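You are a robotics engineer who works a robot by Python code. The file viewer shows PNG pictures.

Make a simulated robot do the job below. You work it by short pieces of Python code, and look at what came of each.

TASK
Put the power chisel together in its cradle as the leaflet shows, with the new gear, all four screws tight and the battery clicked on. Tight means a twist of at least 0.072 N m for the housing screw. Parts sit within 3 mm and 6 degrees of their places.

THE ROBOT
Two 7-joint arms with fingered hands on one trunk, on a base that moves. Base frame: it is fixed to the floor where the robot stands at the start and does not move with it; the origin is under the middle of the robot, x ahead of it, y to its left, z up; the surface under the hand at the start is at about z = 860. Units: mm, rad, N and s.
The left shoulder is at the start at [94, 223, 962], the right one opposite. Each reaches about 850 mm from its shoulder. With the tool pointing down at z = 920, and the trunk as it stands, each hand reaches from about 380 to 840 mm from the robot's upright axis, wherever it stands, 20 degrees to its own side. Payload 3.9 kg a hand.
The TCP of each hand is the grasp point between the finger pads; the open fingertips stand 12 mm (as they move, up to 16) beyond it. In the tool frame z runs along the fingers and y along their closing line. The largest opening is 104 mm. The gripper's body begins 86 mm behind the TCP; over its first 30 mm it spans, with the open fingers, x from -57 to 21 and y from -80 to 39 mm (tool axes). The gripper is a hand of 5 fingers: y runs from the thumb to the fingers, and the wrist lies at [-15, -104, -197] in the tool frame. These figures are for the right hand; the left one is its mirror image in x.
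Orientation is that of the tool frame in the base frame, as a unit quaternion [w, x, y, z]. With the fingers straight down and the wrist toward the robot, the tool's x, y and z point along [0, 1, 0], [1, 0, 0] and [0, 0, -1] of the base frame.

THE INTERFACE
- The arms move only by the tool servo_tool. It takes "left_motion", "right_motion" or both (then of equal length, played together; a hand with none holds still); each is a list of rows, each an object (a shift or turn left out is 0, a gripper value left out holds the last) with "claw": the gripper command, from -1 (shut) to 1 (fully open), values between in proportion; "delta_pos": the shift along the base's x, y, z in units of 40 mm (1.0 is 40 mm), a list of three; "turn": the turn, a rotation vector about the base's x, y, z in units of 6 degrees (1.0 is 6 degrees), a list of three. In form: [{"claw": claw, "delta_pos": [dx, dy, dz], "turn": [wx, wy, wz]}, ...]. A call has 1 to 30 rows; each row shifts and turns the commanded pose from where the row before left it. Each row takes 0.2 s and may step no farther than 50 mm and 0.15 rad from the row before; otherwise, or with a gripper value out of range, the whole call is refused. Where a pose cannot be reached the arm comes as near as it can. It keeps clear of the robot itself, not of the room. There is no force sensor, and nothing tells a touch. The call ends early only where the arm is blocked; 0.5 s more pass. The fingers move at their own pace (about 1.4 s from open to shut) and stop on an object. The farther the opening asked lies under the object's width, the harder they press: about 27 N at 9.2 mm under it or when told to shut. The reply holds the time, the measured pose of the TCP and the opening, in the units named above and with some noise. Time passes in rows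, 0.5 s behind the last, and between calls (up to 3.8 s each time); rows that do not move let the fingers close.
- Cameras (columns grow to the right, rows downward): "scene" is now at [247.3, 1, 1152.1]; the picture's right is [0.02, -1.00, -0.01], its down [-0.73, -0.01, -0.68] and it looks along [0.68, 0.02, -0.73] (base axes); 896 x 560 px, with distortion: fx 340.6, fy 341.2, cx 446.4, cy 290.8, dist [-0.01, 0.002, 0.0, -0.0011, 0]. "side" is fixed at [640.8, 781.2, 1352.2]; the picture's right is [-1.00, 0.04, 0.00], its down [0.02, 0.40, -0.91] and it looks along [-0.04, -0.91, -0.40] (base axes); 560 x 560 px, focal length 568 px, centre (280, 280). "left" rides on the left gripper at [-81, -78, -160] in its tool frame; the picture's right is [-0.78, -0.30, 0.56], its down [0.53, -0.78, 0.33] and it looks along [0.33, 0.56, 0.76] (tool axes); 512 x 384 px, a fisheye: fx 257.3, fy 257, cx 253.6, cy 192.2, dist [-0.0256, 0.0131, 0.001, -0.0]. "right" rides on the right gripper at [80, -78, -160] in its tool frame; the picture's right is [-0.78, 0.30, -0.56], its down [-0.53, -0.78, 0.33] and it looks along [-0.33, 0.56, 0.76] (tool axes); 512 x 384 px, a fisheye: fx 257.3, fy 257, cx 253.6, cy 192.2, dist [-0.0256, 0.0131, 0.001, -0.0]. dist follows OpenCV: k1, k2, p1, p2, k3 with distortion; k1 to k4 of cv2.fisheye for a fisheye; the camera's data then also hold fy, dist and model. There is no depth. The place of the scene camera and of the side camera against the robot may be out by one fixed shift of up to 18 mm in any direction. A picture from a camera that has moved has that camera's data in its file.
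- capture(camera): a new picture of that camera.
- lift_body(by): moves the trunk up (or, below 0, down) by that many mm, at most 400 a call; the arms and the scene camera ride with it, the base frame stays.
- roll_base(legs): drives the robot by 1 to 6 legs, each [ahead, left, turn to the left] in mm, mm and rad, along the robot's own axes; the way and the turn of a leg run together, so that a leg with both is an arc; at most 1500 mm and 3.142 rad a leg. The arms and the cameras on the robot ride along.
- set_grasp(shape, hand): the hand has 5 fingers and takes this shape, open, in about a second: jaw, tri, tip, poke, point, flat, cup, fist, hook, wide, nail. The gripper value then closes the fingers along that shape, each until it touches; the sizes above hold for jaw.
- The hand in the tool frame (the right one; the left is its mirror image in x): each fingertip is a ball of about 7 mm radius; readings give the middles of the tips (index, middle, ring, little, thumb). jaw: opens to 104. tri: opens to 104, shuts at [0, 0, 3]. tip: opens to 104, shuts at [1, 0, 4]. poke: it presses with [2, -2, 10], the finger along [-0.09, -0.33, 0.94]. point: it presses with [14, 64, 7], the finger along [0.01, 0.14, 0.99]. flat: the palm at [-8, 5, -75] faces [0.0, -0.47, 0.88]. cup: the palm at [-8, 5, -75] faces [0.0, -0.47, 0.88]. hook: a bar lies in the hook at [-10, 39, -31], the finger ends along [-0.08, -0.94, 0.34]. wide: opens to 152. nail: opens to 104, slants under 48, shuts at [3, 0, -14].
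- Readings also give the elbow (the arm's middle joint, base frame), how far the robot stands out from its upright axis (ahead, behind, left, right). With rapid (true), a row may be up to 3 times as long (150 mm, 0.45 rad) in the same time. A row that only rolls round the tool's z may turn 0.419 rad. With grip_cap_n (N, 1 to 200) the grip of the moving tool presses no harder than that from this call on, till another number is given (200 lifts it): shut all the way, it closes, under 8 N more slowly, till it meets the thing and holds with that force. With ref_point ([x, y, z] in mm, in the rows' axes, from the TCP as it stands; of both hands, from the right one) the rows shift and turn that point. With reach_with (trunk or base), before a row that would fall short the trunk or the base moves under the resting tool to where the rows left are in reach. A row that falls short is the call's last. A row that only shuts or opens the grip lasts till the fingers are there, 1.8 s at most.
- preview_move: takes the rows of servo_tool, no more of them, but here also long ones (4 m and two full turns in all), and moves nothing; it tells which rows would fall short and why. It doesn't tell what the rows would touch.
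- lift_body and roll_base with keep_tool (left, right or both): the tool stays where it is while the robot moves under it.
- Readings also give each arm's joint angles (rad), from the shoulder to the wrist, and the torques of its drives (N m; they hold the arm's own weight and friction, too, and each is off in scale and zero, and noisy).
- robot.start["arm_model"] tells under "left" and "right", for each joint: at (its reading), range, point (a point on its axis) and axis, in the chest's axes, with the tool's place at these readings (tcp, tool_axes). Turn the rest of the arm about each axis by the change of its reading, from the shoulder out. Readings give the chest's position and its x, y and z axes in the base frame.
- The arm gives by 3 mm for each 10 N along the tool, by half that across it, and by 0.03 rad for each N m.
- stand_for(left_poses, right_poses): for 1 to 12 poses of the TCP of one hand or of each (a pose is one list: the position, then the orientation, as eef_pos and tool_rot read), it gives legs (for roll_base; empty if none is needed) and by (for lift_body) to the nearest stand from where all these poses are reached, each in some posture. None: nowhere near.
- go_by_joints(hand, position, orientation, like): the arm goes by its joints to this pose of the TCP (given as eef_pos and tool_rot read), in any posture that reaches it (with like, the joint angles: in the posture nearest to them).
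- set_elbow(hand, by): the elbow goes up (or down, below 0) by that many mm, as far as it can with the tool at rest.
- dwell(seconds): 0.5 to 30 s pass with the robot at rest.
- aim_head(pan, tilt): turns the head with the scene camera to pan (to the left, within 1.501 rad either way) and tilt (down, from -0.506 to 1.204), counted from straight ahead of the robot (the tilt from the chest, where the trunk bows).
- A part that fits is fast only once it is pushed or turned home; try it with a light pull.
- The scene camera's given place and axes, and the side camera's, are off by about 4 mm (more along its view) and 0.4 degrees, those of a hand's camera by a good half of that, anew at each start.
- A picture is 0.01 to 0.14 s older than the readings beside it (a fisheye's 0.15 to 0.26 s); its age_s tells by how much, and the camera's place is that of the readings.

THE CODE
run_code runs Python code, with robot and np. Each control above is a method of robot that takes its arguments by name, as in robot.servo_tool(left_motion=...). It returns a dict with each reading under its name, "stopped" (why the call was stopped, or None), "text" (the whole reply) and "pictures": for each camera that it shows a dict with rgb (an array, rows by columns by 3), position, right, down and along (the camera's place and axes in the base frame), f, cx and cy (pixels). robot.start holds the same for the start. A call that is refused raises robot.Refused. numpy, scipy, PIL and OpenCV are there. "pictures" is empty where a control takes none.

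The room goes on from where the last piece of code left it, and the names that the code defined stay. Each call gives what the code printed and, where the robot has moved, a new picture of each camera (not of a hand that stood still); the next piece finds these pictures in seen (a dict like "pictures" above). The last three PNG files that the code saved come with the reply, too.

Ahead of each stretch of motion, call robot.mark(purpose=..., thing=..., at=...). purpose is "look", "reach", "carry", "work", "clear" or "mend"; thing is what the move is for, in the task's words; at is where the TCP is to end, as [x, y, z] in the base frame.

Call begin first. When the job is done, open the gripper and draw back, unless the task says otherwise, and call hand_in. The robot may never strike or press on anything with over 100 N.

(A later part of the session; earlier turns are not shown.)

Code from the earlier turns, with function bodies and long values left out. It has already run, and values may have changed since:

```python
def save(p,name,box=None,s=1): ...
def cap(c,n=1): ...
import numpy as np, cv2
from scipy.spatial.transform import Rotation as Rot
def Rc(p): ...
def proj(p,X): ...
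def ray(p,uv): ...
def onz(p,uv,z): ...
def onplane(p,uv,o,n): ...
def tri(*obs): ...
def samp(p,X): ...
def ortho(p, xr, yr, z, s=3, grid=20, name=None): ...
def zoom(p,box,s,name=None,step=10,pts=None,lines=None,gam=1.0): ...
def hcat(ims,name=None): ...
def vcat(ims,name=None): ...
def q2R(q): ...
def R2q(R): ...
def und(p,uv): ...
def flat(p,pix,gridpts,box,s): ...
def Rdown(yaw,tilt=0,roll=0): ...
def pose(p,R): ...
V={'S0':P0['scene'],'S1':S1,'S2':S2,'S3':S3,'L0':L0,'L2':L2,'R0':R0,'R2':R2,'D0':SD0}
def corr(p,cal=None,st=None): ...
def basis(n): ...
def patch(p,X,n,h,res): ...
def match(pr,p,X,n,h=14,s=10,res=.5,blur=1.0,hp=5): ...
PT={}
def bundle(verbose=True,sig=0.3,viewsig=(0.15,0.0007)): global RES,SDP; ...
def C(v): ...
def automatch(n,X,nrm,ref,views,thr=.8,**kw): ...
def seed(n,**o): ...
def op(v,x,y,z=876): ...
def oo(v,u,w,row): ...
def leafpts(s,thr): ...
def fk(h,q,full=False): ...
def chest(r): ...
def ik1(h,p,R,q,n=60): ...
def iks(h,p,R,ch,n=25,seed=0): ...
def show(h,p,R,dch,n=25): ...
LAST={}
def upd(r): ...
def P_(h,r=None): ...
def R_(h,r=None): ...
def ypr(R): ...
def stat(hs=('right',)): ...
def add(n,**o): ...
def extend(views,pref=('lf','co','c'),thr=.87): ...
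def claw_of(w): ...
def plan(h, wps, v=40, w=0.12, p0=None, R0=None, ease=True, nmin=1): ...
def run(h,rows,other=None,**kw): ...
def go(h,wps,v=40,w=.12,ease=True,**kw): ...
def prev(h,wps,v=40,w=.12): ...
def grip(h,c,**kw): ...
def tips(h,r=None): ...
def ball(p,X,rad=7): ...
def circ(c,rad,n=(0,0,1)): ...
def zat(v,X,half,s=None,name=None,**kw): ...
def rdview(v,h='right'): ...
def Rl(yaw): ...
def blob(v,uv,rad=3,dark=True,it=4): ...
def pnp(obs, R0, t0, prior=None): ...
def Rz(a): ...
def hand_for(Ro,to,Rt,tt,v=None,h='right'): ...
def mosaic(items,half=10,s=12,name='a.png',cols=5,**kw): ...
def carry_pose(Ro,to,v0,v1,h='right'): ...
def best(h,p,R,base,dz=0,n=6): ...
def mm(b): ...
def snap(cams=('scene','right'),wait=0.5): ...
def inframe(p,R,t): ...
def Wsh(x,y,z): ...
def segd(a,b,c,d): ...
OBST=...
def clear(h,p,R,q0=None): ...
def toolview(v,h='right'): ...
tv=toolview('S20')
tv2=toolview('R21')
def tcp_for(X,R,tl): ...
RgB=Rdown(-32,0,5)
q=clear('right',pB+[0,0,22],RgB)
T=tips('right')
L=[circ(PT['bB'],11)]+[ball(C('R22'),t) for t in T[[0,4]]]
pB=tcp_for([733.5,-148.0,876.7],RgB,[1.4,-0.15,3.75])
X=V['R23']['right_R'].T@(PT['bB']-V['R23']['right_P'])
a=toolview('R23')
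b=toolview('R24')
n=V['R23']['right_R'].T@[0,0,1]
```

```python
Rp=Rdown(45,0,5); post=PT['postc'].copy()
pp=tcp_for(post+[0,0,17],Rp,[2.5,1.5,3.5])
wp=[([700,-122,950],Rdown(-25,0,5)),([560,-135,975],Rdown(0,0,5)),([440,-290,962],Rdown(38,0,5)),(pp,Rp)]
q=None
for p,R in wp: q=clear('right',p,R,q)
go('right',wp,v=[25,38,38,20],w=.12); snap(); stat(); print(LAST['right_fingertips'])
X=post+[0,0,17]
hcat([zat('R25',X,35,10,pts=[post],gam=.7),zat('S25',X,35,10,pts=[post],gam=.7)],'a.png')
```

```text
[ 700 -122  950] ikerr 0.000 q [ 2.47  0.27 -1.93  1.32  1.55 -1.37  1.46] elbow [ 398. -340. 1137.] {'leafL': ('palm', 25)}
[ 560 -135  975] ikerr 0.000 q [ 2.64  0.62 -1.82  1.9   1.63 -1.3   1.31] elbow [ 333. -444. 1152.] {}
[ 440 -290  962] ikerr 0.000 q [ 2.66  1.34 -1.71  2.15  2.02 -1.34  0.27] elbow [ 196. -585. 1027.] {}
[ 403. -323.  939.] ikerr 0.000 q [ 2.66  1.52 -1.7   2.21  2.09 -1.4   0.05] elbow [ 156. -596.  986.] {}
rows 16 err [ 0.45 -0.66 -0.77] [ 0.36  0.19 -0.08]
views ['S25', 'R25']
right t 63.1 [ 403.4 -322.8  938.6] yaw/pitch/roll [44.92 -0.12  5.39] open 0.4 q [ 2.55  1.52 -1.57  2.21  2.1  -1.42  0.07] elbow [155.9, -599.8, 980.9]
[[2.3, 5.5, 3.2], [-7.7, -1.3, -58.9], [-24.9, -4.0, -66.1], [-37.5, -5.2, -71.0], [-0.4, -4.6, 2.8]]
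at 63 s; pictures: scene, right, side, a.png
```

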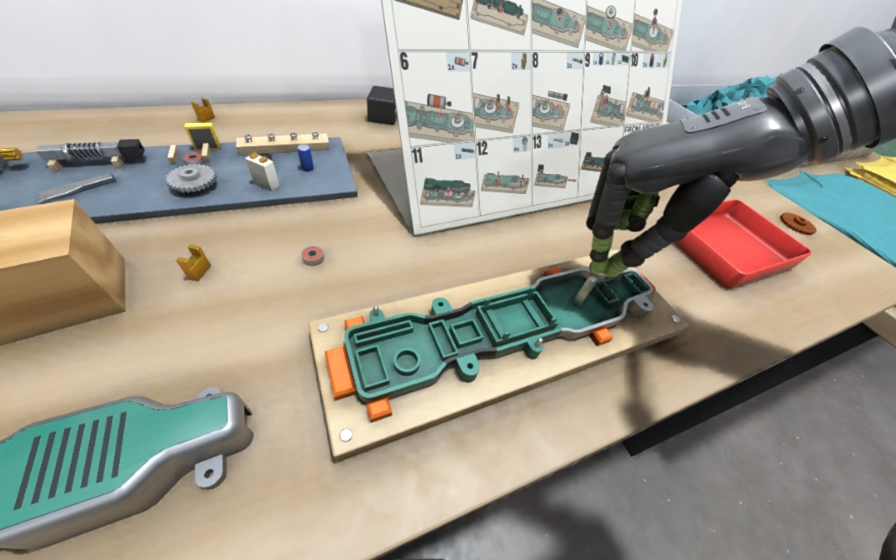

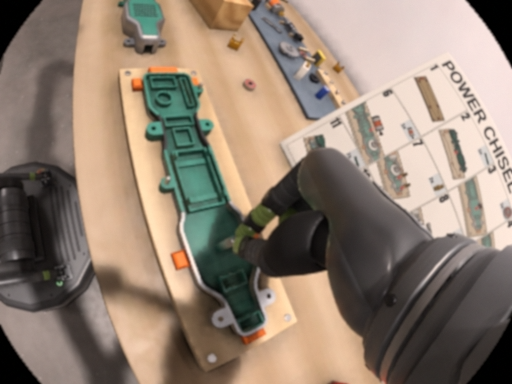

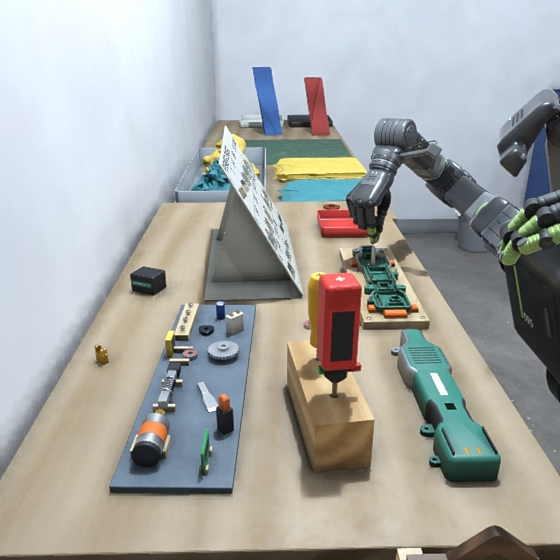

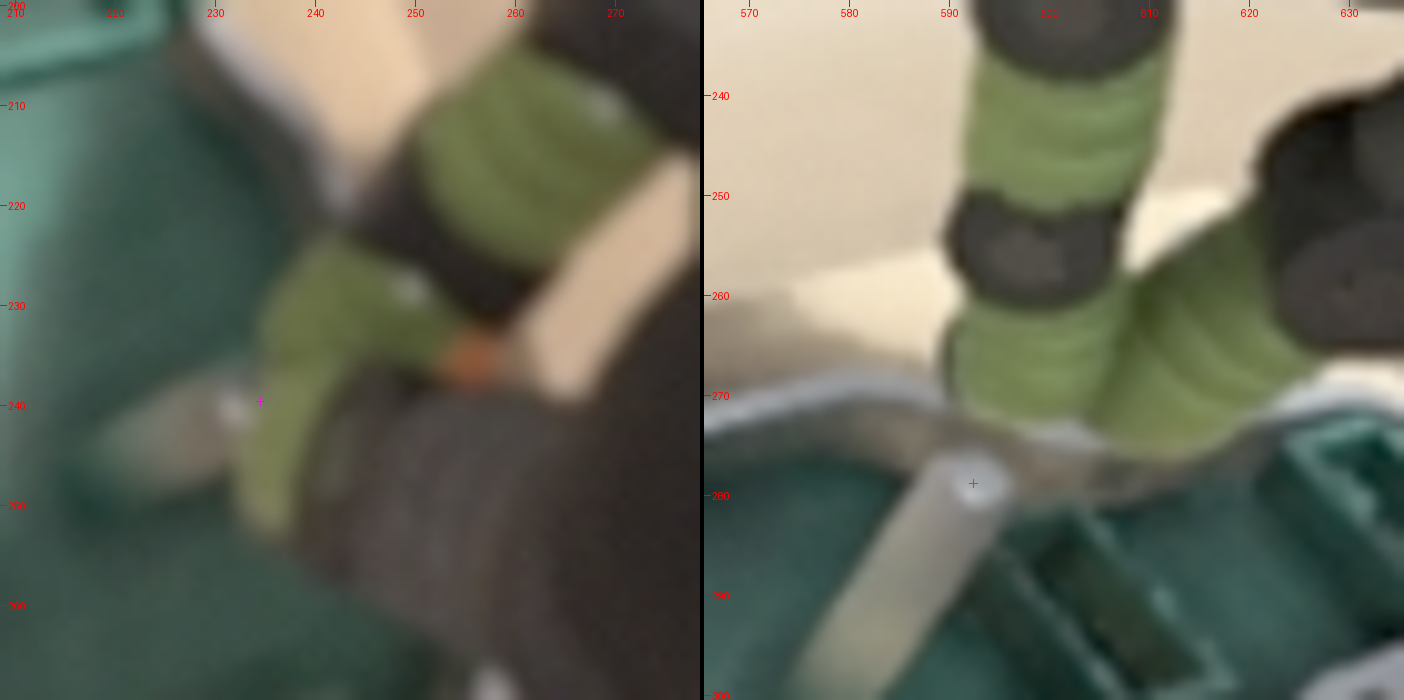

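```python
open('mv3.py','w').write('''
CMD={}; LOG=[]
def sync(h,off=(0,0,0)): CMD[h]=[P_(h)+np.array(off,float),R_(h)]
def run(h,rows,other=None,**kw):
    o='left' if h=='right' else 'right'
    if other is not None:
        n=max(len(rows),len(other)); z={'delta_pos':[0,0,0]}
        rows=rows+[dict(z) for i in range(n-len(rows))]; other=other+[dict(z) for i in range(n-len(other))]
    for i in range(0,len(rows),30):
        a={h+'_motion':rows[i:i+30]}
        if other is not None: a[o+'_motion']=other[i:i+30]
        r=upd(robot.servo_tool(**a,**kw))
        for k,rr in a.items():
            hh=k.split('_')[0]
            if r.get('stopped') or hh not in CMD: sync(hh); continue
            for row in rr:
                CMD[hh][0]=CMD[hh][0]+40*np.array(row.get('delta_pos',[0,0,0])); CMD[hh][1]=Rot.from_rotvec(np.radians(6)*np.array(row.get('turn',[0,0,0]))).as_matrix()@CMD[hh][1]
        if r.get('stopped'): break
    return r
def off(h='right'):
    return P_(h)-CMD[h][0], np.degrees(Rot.from_matrix(R_(h)@CMD[h][1].T).as_rotvec())
def go(h,wps,v=40,w=.12,ease=True,rel='cmd',hold=0,**kw):
    # rel: 'cmd' = from the tracked command, 'meas' = from the reading
    if rel=='cmd': rows=plan(h,wps,v,w,p0=CMD[h][0],R0=CMD[h][1],ease=ease)
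    else: rows=plan(h,wps,v,w,ease=ease)
    r=run(h,rows+[{'delta_pos':[0,0,0]} for i in range(hold)],**kw)
    tp=[x[0] for x in wps if x[0] is not None]; tR=[x[1] for x in wps if len(x)>1 and x[1] is not None]
    print('rows',len(rows),'err',(P_(h)-np.array(tp[-1])) if tp else None, np.degrees(Rot.from_matrix(R_(h)@tR[-1].T).as_rotvec()) if tR else None,'meas-cmd',*off(h))
    return r
def stat(hs=('right',)):
    for h in hs: print(h,'t',LAST['time'],P_(h),'ypr',ypr(R_(h)),'open',LAST[h+'_opening'],'q',np.array(LAST[h+'_joint angles']),'m-c',off(h)[0] if h in CMD else None)
def roll(legs,**kw):
    o={h:off(h)[0] for h in CMD}; r=upd(robot.roll_base(legs=legs,**kw))
    for h in o: sync(h,-o[h])
    print('base',r['robot x, y, heading']); return r
''')
exec(open('mv3.py').read()); sync('right'); sync('left')
X,e=tri((C('S25'),blob('S25',(313,253.6),3.5)),(C('R25'),(249.6,84))); print(X,e,onz(C('S25'),blob('S25',(313,253.6),3.5),868))
X=onz(C('S25'),blob('S25',(313,253.6),3.5),868)
robot.mark(purpose="mend",thing="first bearing",at=[float(X[0]),float(X[1]),871])
Rp=Rdown(45)
go('right',[([420,-290,965],Rp),([X[0]-25,X[1]-25,930],)],v=[20,38])
r=upd(robot.set_grasp(shape='tri',hand='right'))
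go('right',[(X+[0,0,20],Rp,claw_of(34))],v=14); snap(); stat(); print(LAST['right_fingertips'])
hcat([zat('R26',X,35,10,lines=[circ(X,11),circ(X,4)],gam=.7),zat('S26',X,35,10,lines=[circ(X,11),circ(X,4)],gam=.7)],'a.png')
```

```text
[555.9 -90.7 866.8] [[0.3, 1.1], [0.6, -0.3]] [556.31 -90.74 868.  ]
rows 10 err [-1.71  1.74  0.6 ] [-0.15 -0.06 -0.03] meas-cmd [-1.71  1.74  0.6 ] [-0.15 -0.06 -0.03]
rows 6 err [-1.71  1.54 -0.2 ] [-0.19 -0.17 -0.03] meas-cmd [-1.71  1.54 -0.2 ] [-0.19 -0.17 -0.03]
views ['S26', 'R26']
right t 68.8 [554.6 -89.2 887.9] ypr [44.97  0.02 -0.26] open 33.0 q [ 2.36  0.65 -1.75  1.93  1.64 -0.98  0.56] m-c [-1.71  1.54 -0.1 ]
[[7.7, 24.1, 4.5], [-8.5, 24.3, 4.3], [-24.5, -6.8, -54.8], [-35.6, -7.9, -62.5], [0.2, -24.3, 3.9]]
at 69 s; pictures: scene, right, side, a.png
```

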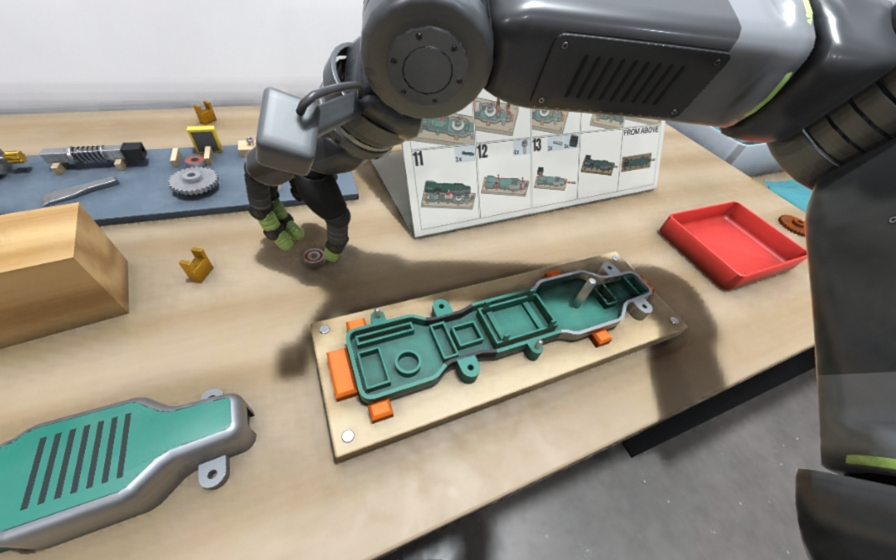

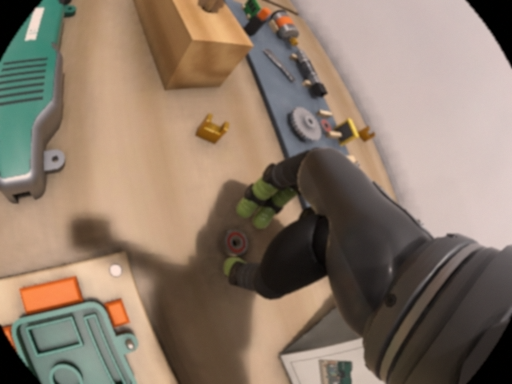

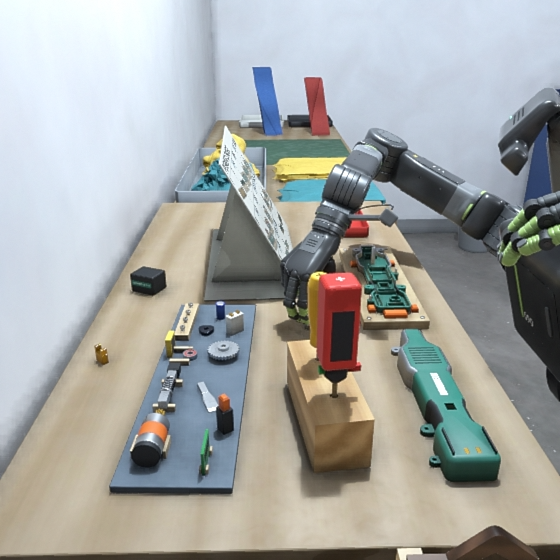

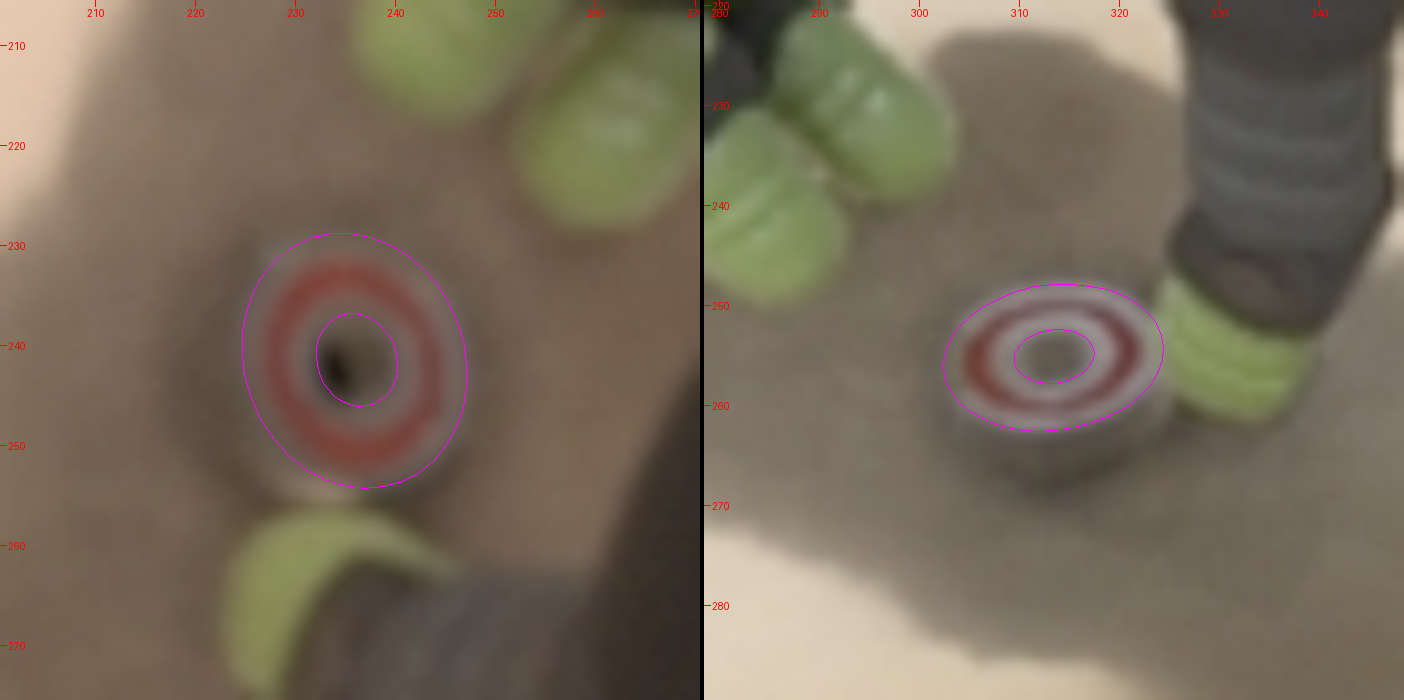

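```python
sync('right')
pB=tcp_for([X[0],X[1],870.0],Rp,[-0.2,1.0,0])
go('right',[(pB,Rp)],v=6,ease=False,hold=1); stat(); print(LAST['right_fingertips'])
grip('right',-1,grip_cap_n=10); snap(); stat(); print(LAST['right_fingertips'],tips('right')[[0,1,4]])
go('right',[(CMD['right'][0]+[0,0,24],)],v=8,ease=False); snap(); stat(); print(LAST['right_fingertips'])
Xt=V['R27']['right_R'].T@(X-V['R27']['right_P']); print('in tool',Xt); n=V['R27']['right_R'].T@[0,0,1]
L=[circ(Xt,11,n),circ(Xt,4,n),circ(Xt-8*n,11,n)]
vcat([hcat([zat(toolview(v),Xt,25,12,lines=L,gam=.7) for v in vs]) for vs in (('R27','S27'),('R28','S28'))],'a.png')
```

```text
rows 4 err [0.44 0.1  2.2 ] [-0.03 -0.36 -0.03] meas-cmd [0.44 0.1  2.2 ] [-0.03 -0.36 -0.03]
right t 70.0 [555.9 -91.2 872.2] ypr [44.97 -0.24 -0.27] open 33.1 q [ 2.33  0.66 -1.77  1.95  1.6  -0.95  0.57] m-c [0.44 0.1  2.2 ]
[[7.7, 24.1, 4.5], [-8.5, 24.3, 4.3], [-24.5, -6.8, -54.8], [-35.6, -7.9, -62.5], [0.2, -24.3, 3.9]]
views ['S27', 'R27']
right t 71.5 [556.6 -91.4 873.1] ypr [44.97  0.12 -0.3 ] open 6.1 q [ 2.33  0.65 -1.77  1.94  1.6  -0.96  0.56] m-c [ 1.14 -0.1   3.1 ]
[[9.1, 9.8, 4.2], [-9.3, 6.3, 4.0], [-25.0, -7.4, -56.8], [-35.0, -8.4, -63.5], [-0.8, -18.0, 3.8]] [[ 557.11  -78.06  868.83]
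 [ 567.64  -93.55  869.14]
 [ 544.44 -104.71  869.34]]
rows 3 err [ 2.74 -2.4   0.5 ] None meas-cmd [ 2.74 -2.4   0.5 ] [-0.24 -0.27 -0.03]
views ['S28', 'R28']
right t 73.1 [558.1 -93.7 894.6] ypr [44.97 -0.03 -0.36] open 3.3 q [ 2.37  0.65 -1.75  1.92  1.67 -0.99  0.53] m-c [ 2.64 -2.4   0.6 ]
[[9.1, 9.1, 4.5], [-9.3, 0.4, 1.4], [-25.6, -3.8, -65.8], [-36.8, -4.3, -69.9], [-1.2, -10.5, 1.7]]
in tool [0.7  0.28 5.1 ]
at 73 s; pictures: scene, right, side, a.png
```

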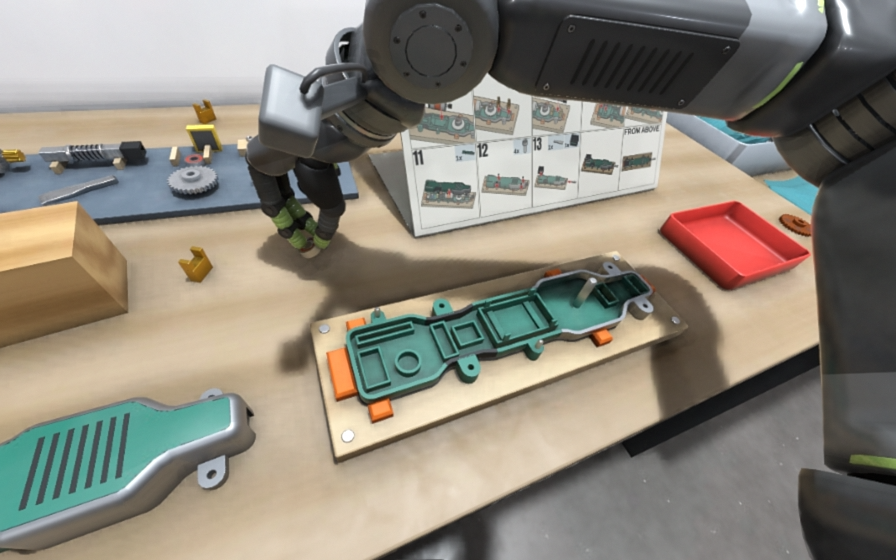

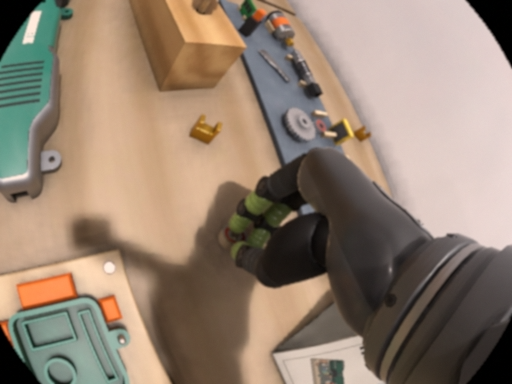

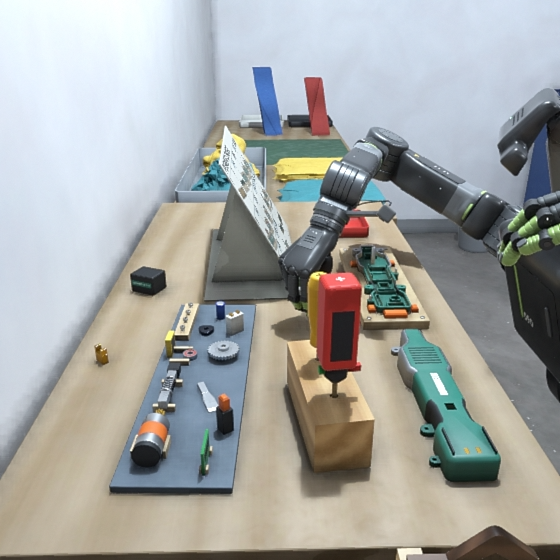

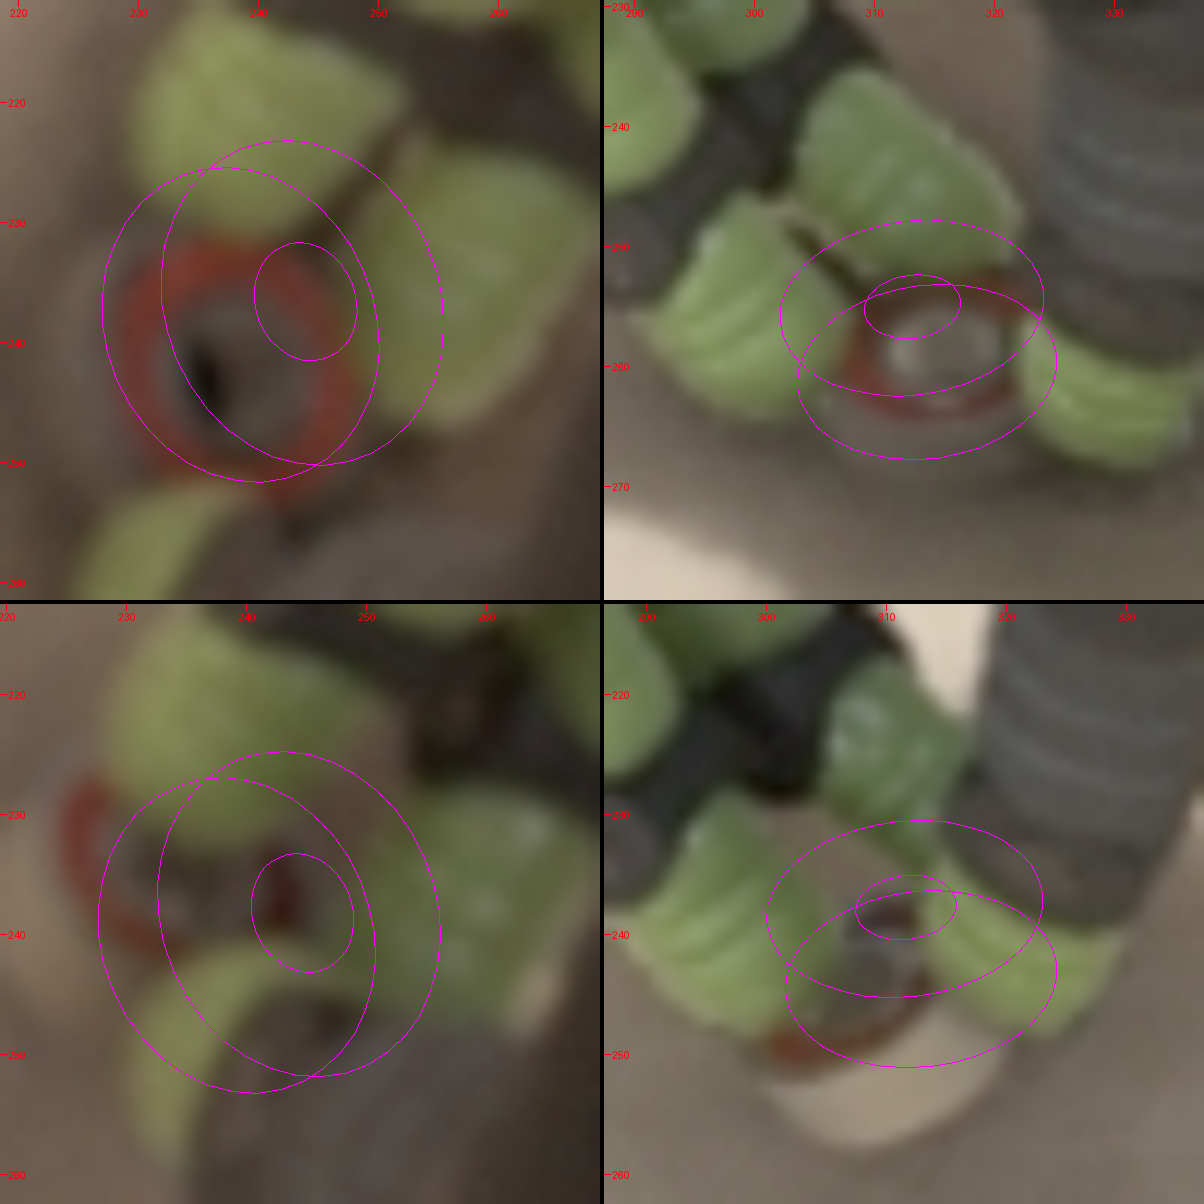

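```python
print(tri((C('R28'),(235.5,234)),(C('S28'),(308,243.5))), tri((C('R27'),(238.3,241.5)),(C('S27'),(315.5,258.5))))
hcat([zoom(C('R28'),(200,195,290,285),7,gam=.7),zoom(C('S28'),(270,200,350,290),7,gam=.7)],'a.png')
L=[circ(X,11),circ(X-[0,0,8],11),circ(X-[0,0,7],11)]
hcat([zat('S25',X,18,16,lines=L,gam=.8),zat('S26',X,18,16,lines=L,gam=.6)],'b.png')
```

```text
(array([551.5, -87.9, 888.5]), [[0.1, 0.5], [-0.4, 0.0]]) (array([548.3, -92.4, 870.1]), [[-0.2, -0.5], [0.4, -0.1]])
at 73 s; pictures: a.png, b.png
```

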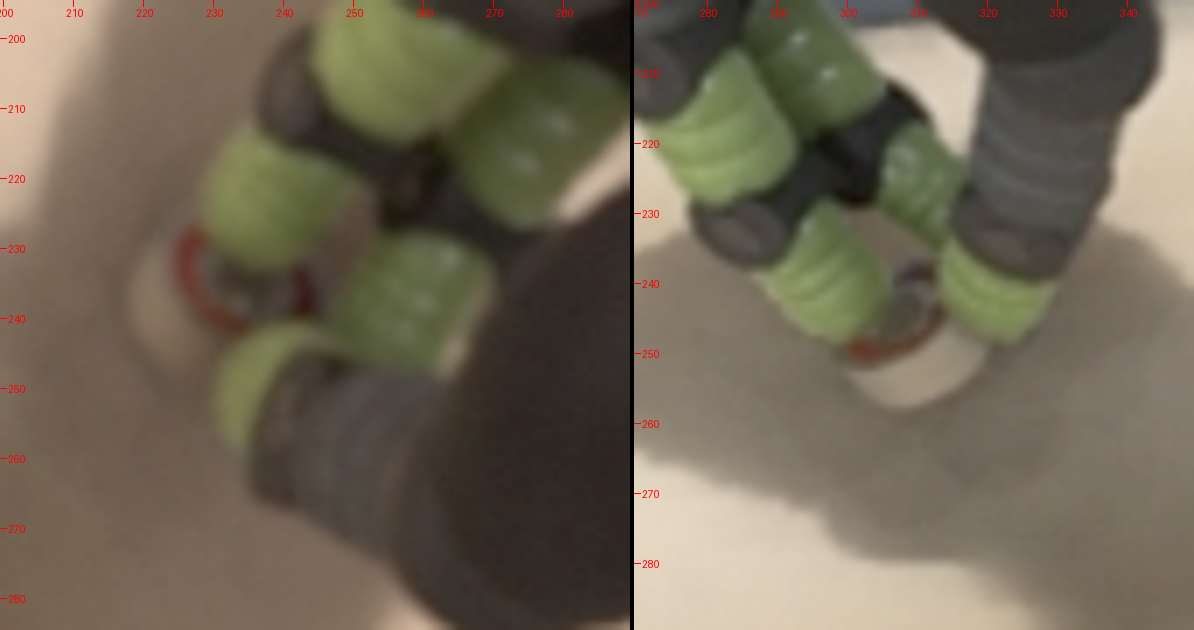

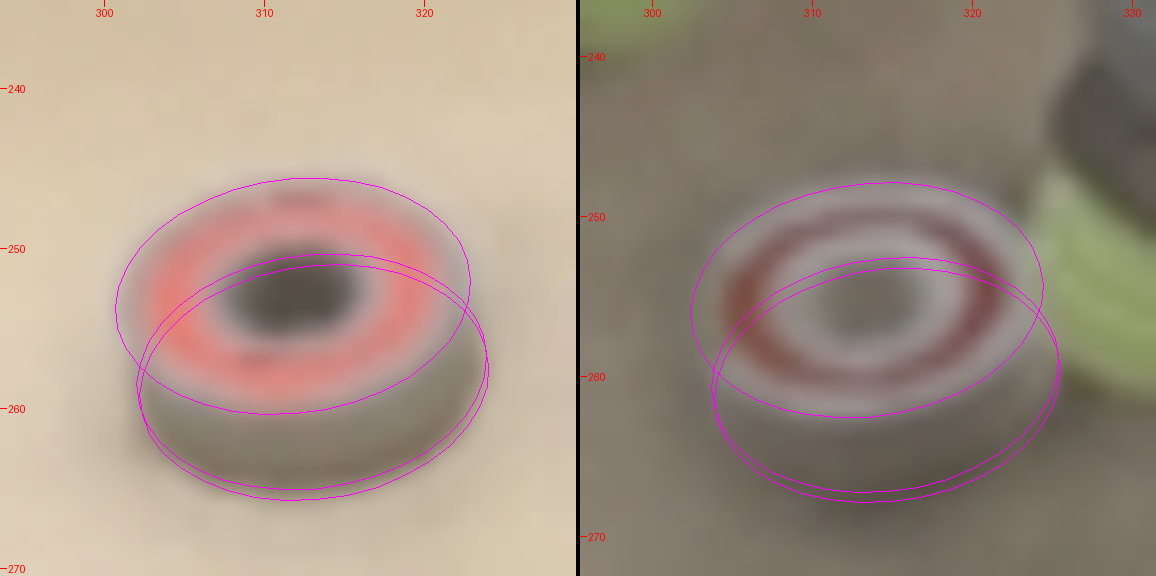

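```python
go('right',[(P_('right')*[1,1,0]+[0,0,876.5],)],v=6,ease=False,rel='meas')
grip('right',claw_of(40)); 
go('right',[(P_('right')*[1,1,0]+[0,0,892],)],v=10,ease=False,rel='meas')
r=upd(robot.set_grasp(shape='nail',hand='right')); print(r['right_fingertips'],r['right_opening'])
grip('right',claw_of(32)); snap(); stat(); print(LAST['right_fingertips'])
T=tips('right')
hcat([zat(v,P_('right')-[0,0,0],45,7,lines=[ball(C(v),t) for t in T[[0,4]]],gam=.7) for v in ('R29','S29')],'a.png')
```

```text
rows 4 err [-1.6  2.5  1.4] None meas-cmd [1.04 0.1  2.  ] [-0.03 -0.36  0.08]
rows 2 err [-0.6 -1.8  0.8] None meas-cmd [ 1.24 -1.2   1.2 ] [-0.13 -0.32 -0.03]
[[2.6, 56.5, 2.8], [-10.0, -3.0, -45.6], [-25.8, -7.1, -55.4], [-36.0, -8.6, -62.1], [-0.8, -59.2, 1.2]] 95.9
views ['S29', 'R29']
right t 80.3 [556.7 -92.6 892.5] ypr [44.97  0.02 -0.26] open 31.6 q [ 2.36  0.65 -1.74  1.92  1.66 -0.99  0.54] m-c [ 1.24 -1.3   0.9 ]
[[2.3, 22.9, -15.0], [-9.2, -3.9, -47.0], [-25.1, -7.1, -55.0], [-36.1, -7.0, -61.0], [0.3, -23.9, -15.1]]
at 80 s; pictures: scene, right, side, a.png
```

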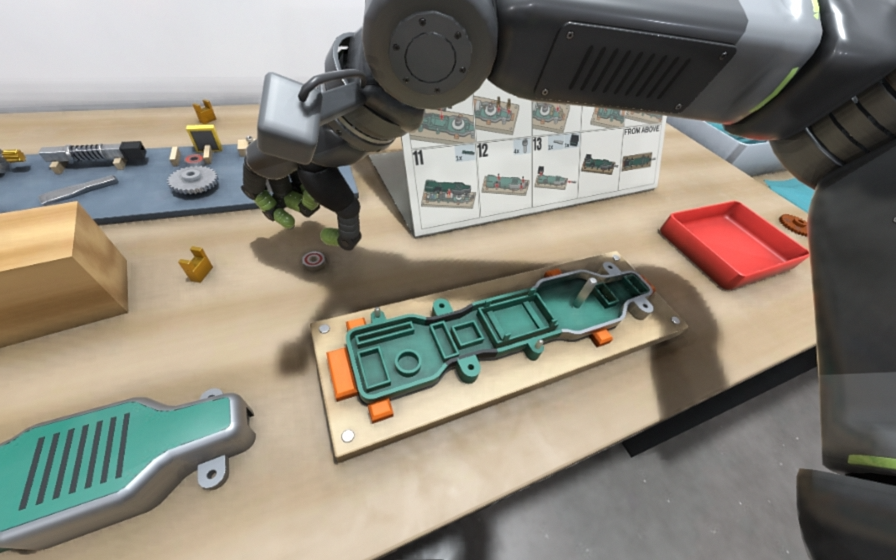

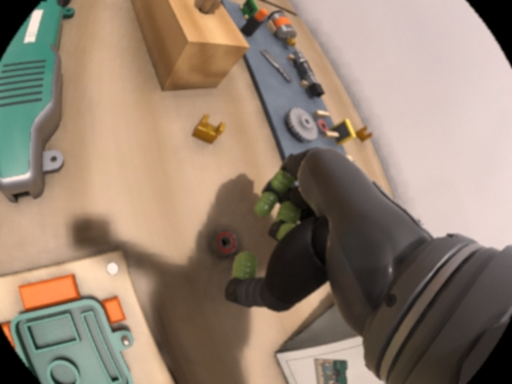

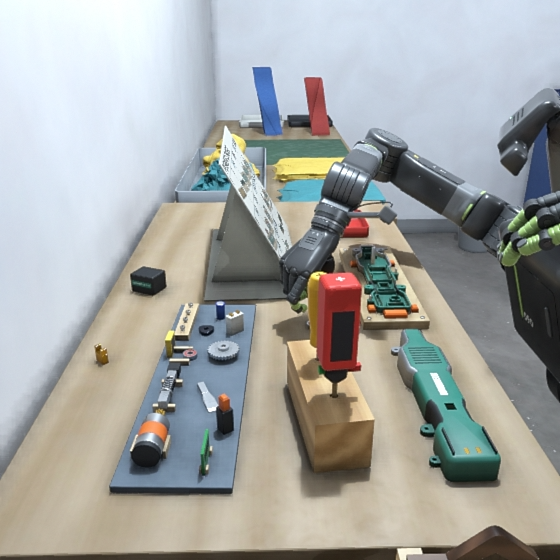

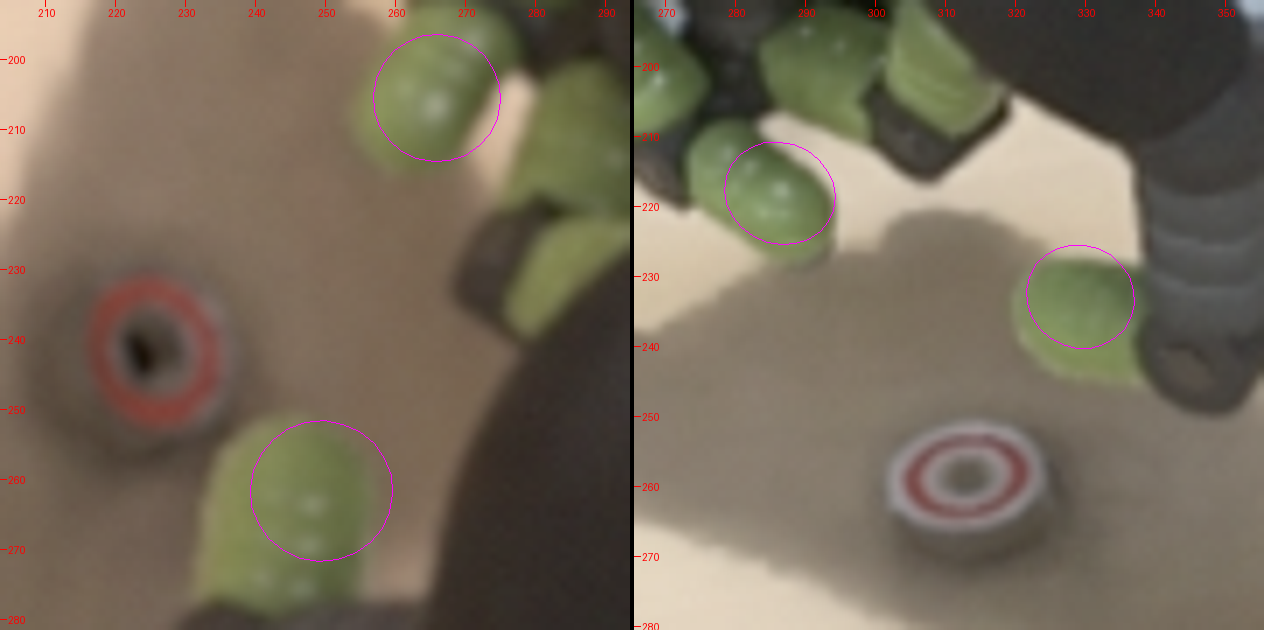

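```python
X,e=tri((C('S29'),(313.0,258.6)),(C('R29'),(225.7,242.0))); print(X,e)
X=(onz(C('S29'),(313.0,258.6),868)+onz(C('R29'),(225.7,242.0),868))/2; print(X)
tvs=toolview('S29'); tvr=toolview('R29')
print('index ball',tri((tvs,(287,222)),(tvr,(262.5,208.5))),'thumb ball',tri((tvs,(328.5,236.5)),(tvr,(244.5,261))))
sync('right',[-0.5,0.5,-0.5])
pB=tcp_for([X[0],X[1],862],Rp,[1.3,-0.5,0])
go('right',[(pB+[0,0,12],Rp),(pB,)],v=[10,6],ease=False,hold=2); stat()
for z in (858,856,854):
    go('right',[([pB[0],pB[1],z],)],v=4,ease=False,hold=1)
    if off()[0][2]>2.2: break
snap(); stat(); print(LAST['right_fingertips'])
T=tips('right')
hcat([zat(v,X,40,8,lines=[ball(C(v),t) for t in T[[0,4]]]+[circ(X,11)],gam=.7) for v in ('R30','S30')],'a.png')
```

```text
[549.9 -90.1 868.3] [[0.6, -0.1], [-0.2, -0.7]]
[550.15 -90.09 868.  ]
index ball (array([ 2. , 23. , -9.9]), [[0.8, 0.1], [-0.1, -0.9]]) thumb ball (array([  2.8, -24.3, -12.6]), [[-0.0, 0.0], [0.0, 0.0]])
rows 4 err [-0.02  0.95 -1.3 ] [ 0.03  0.36 -0.03] meas-cmd [-0.02  0.95 -1.3 ] [ 0.03  0.36 -0.03]
right t 81.6 [551.4 -89.7 860.7] ypr [44.97  0.24  0.27] open 31.6 q [ 2.33  0.66 -1.79  1.97  1.59 -0.94  0.59] m-c [-0.02  0.95 -1.3 ]
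rows 1 err [-0.32  0.35  0.1 ] None meas-cmd [-0.32  0.35  0.1 ] [ 0.03  0.36 -0.03]
rows 1 err [-0.32  0.85 -0.6 ] None meas-cmd [-0.32  0.85 -0.6 ] [ 0.03  0.36 -0.03]
rows 1 err [ 0.28 -0.05  0.1 ] None meas-cmd [ 0.28 -0.05  0.1 ] [ 0.03  0.36 -0.03]
views ['S30', 'R30']
right t 84.0 [551.8 -90.7 854.1] ypr [44.97  0.24  0.27] open 31.6 q [ 2.32  0.66 -1.8   1.98  1.56 -0.93  0.61] m-c [ 0.38 -0.05  0.1 ]
[[2.3, 22.9, -15.0], [-9.2, -3.9, -47.0], [-25.1, -7.1, -55.0], [-36.1, -7.0, -61.0], [0.3, -23.9, -15.1]]
at 84 s; pictures: scene, right, side, a.png
```

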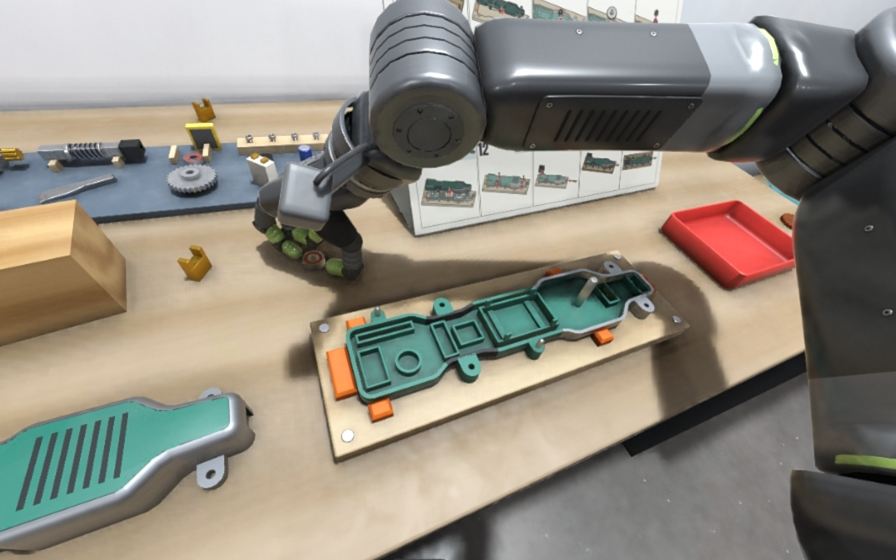

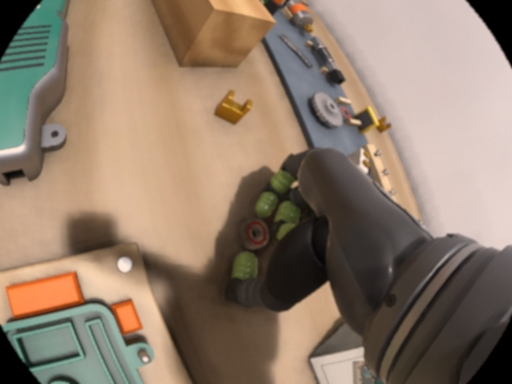

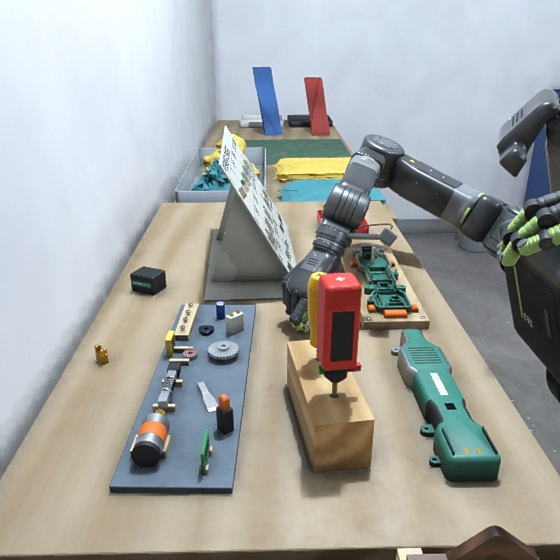

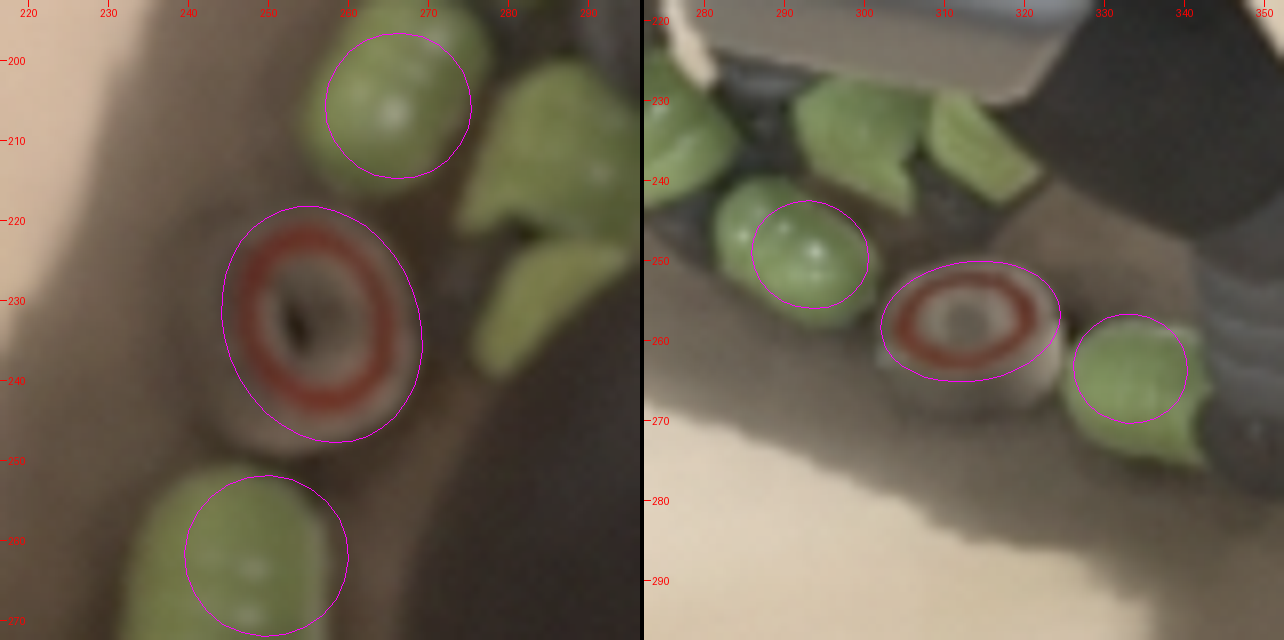

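```python
go('right',[([pB[0],pB[1],851.3],)],v=4,ease=False,hold=1); stat(); print(LAST['right_fingertips'])
if off()[0][2]<1.0:
    go('right',[([pB[0],pB[1],849.3],)],v=4,ease=False,hold=1); stat(); print(LAST['right_fingertips'])
grip('right',-1,grip_cap_n=5); snap(); stat(); print(LAST['right_fingertips'])
go('right',[(CMD['right'][0]+[0,0,24],)],v=8,ease=False); snap(); stat(); print(LAST['right_fingertips'])
Xt=V['R31']['right_R'].T@(X-V['R31']['right_P']); print('in tool',Xt); n=V['R31']['right_R'].T@[0,0,1]
L=[circ(Xt,11,n),circ(Xt,4,n),circ(Xt-8*n,11,n)]
vcat([hcat([zat(toolview(v),Xt,25,12,lines=L,gam=.7) for v in vs]) for vs in (('R31','S31'),('R32','S32'))],'a.png')
```

```text
rows 1 err [-0.82  0.35  1.4 ] None meas-cmd [-0.82  0.35  1.4 ] [ 0.13  0.32 -0.03]
right t 84.6 [550.6 -90.3 852.7] ypr [44.97  0.13  0.32] open 31.8 q [ 2.32  0.66 -1.8   1.98  1.56 -0.92  0.61] m-c [-0.82  0.35  1.4 ]
[[2.3, 22.9, -15.0], [-9.2, -3.9, -47.0], [-25.1, -7.1, -55.0], [-36.1, -7.0, -61.0], [0.3, -23.9, -15.1]]
views ['S31', 'R31']
right t 86.5 [550.5 -90.1 853.1] ypr [44.97  0.13  0.32] open 15.6 q [ 2.32  0.66 -1.8   1.98  1.56 -0.92  0.61] m-c [-0.92  0.55  1.8 ]
[[2.7, 14.7, -13.8], [-9.3, -4.1, -53.7], [-24.5, -7.0, -60.8], [-35.8, -6.8, -65.7], [3.1, -17.1, -15.5]]
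rows 3 err [ 1.58  0.15 -0.3 ] None meas-cmd [ 1.58  0.15 -0.3 ] [-0.08  0.41 -0.03]
views ['S32', 'R32']
right t 88.3 [550.9 -90.7 876.1] ypr [44.97  0.24  0.27] open 14.8 q [ 2.33  0.65 -1.77  1.95  1.61 -0.96  0.57] m-c [-0.52 -0.05  0.8 ]
[[3.6, 15.0, -13.4], [-9.5, -3.2, -57.0], [-24.8, -5.2, -63.9], [-37.0, -5.6, -69.0], [3.1, -17.1, -15.5]]
in tool [  0.34  -0.27 -14.9 ]
at 88 s; pictures: scene, right, side, a.png
```

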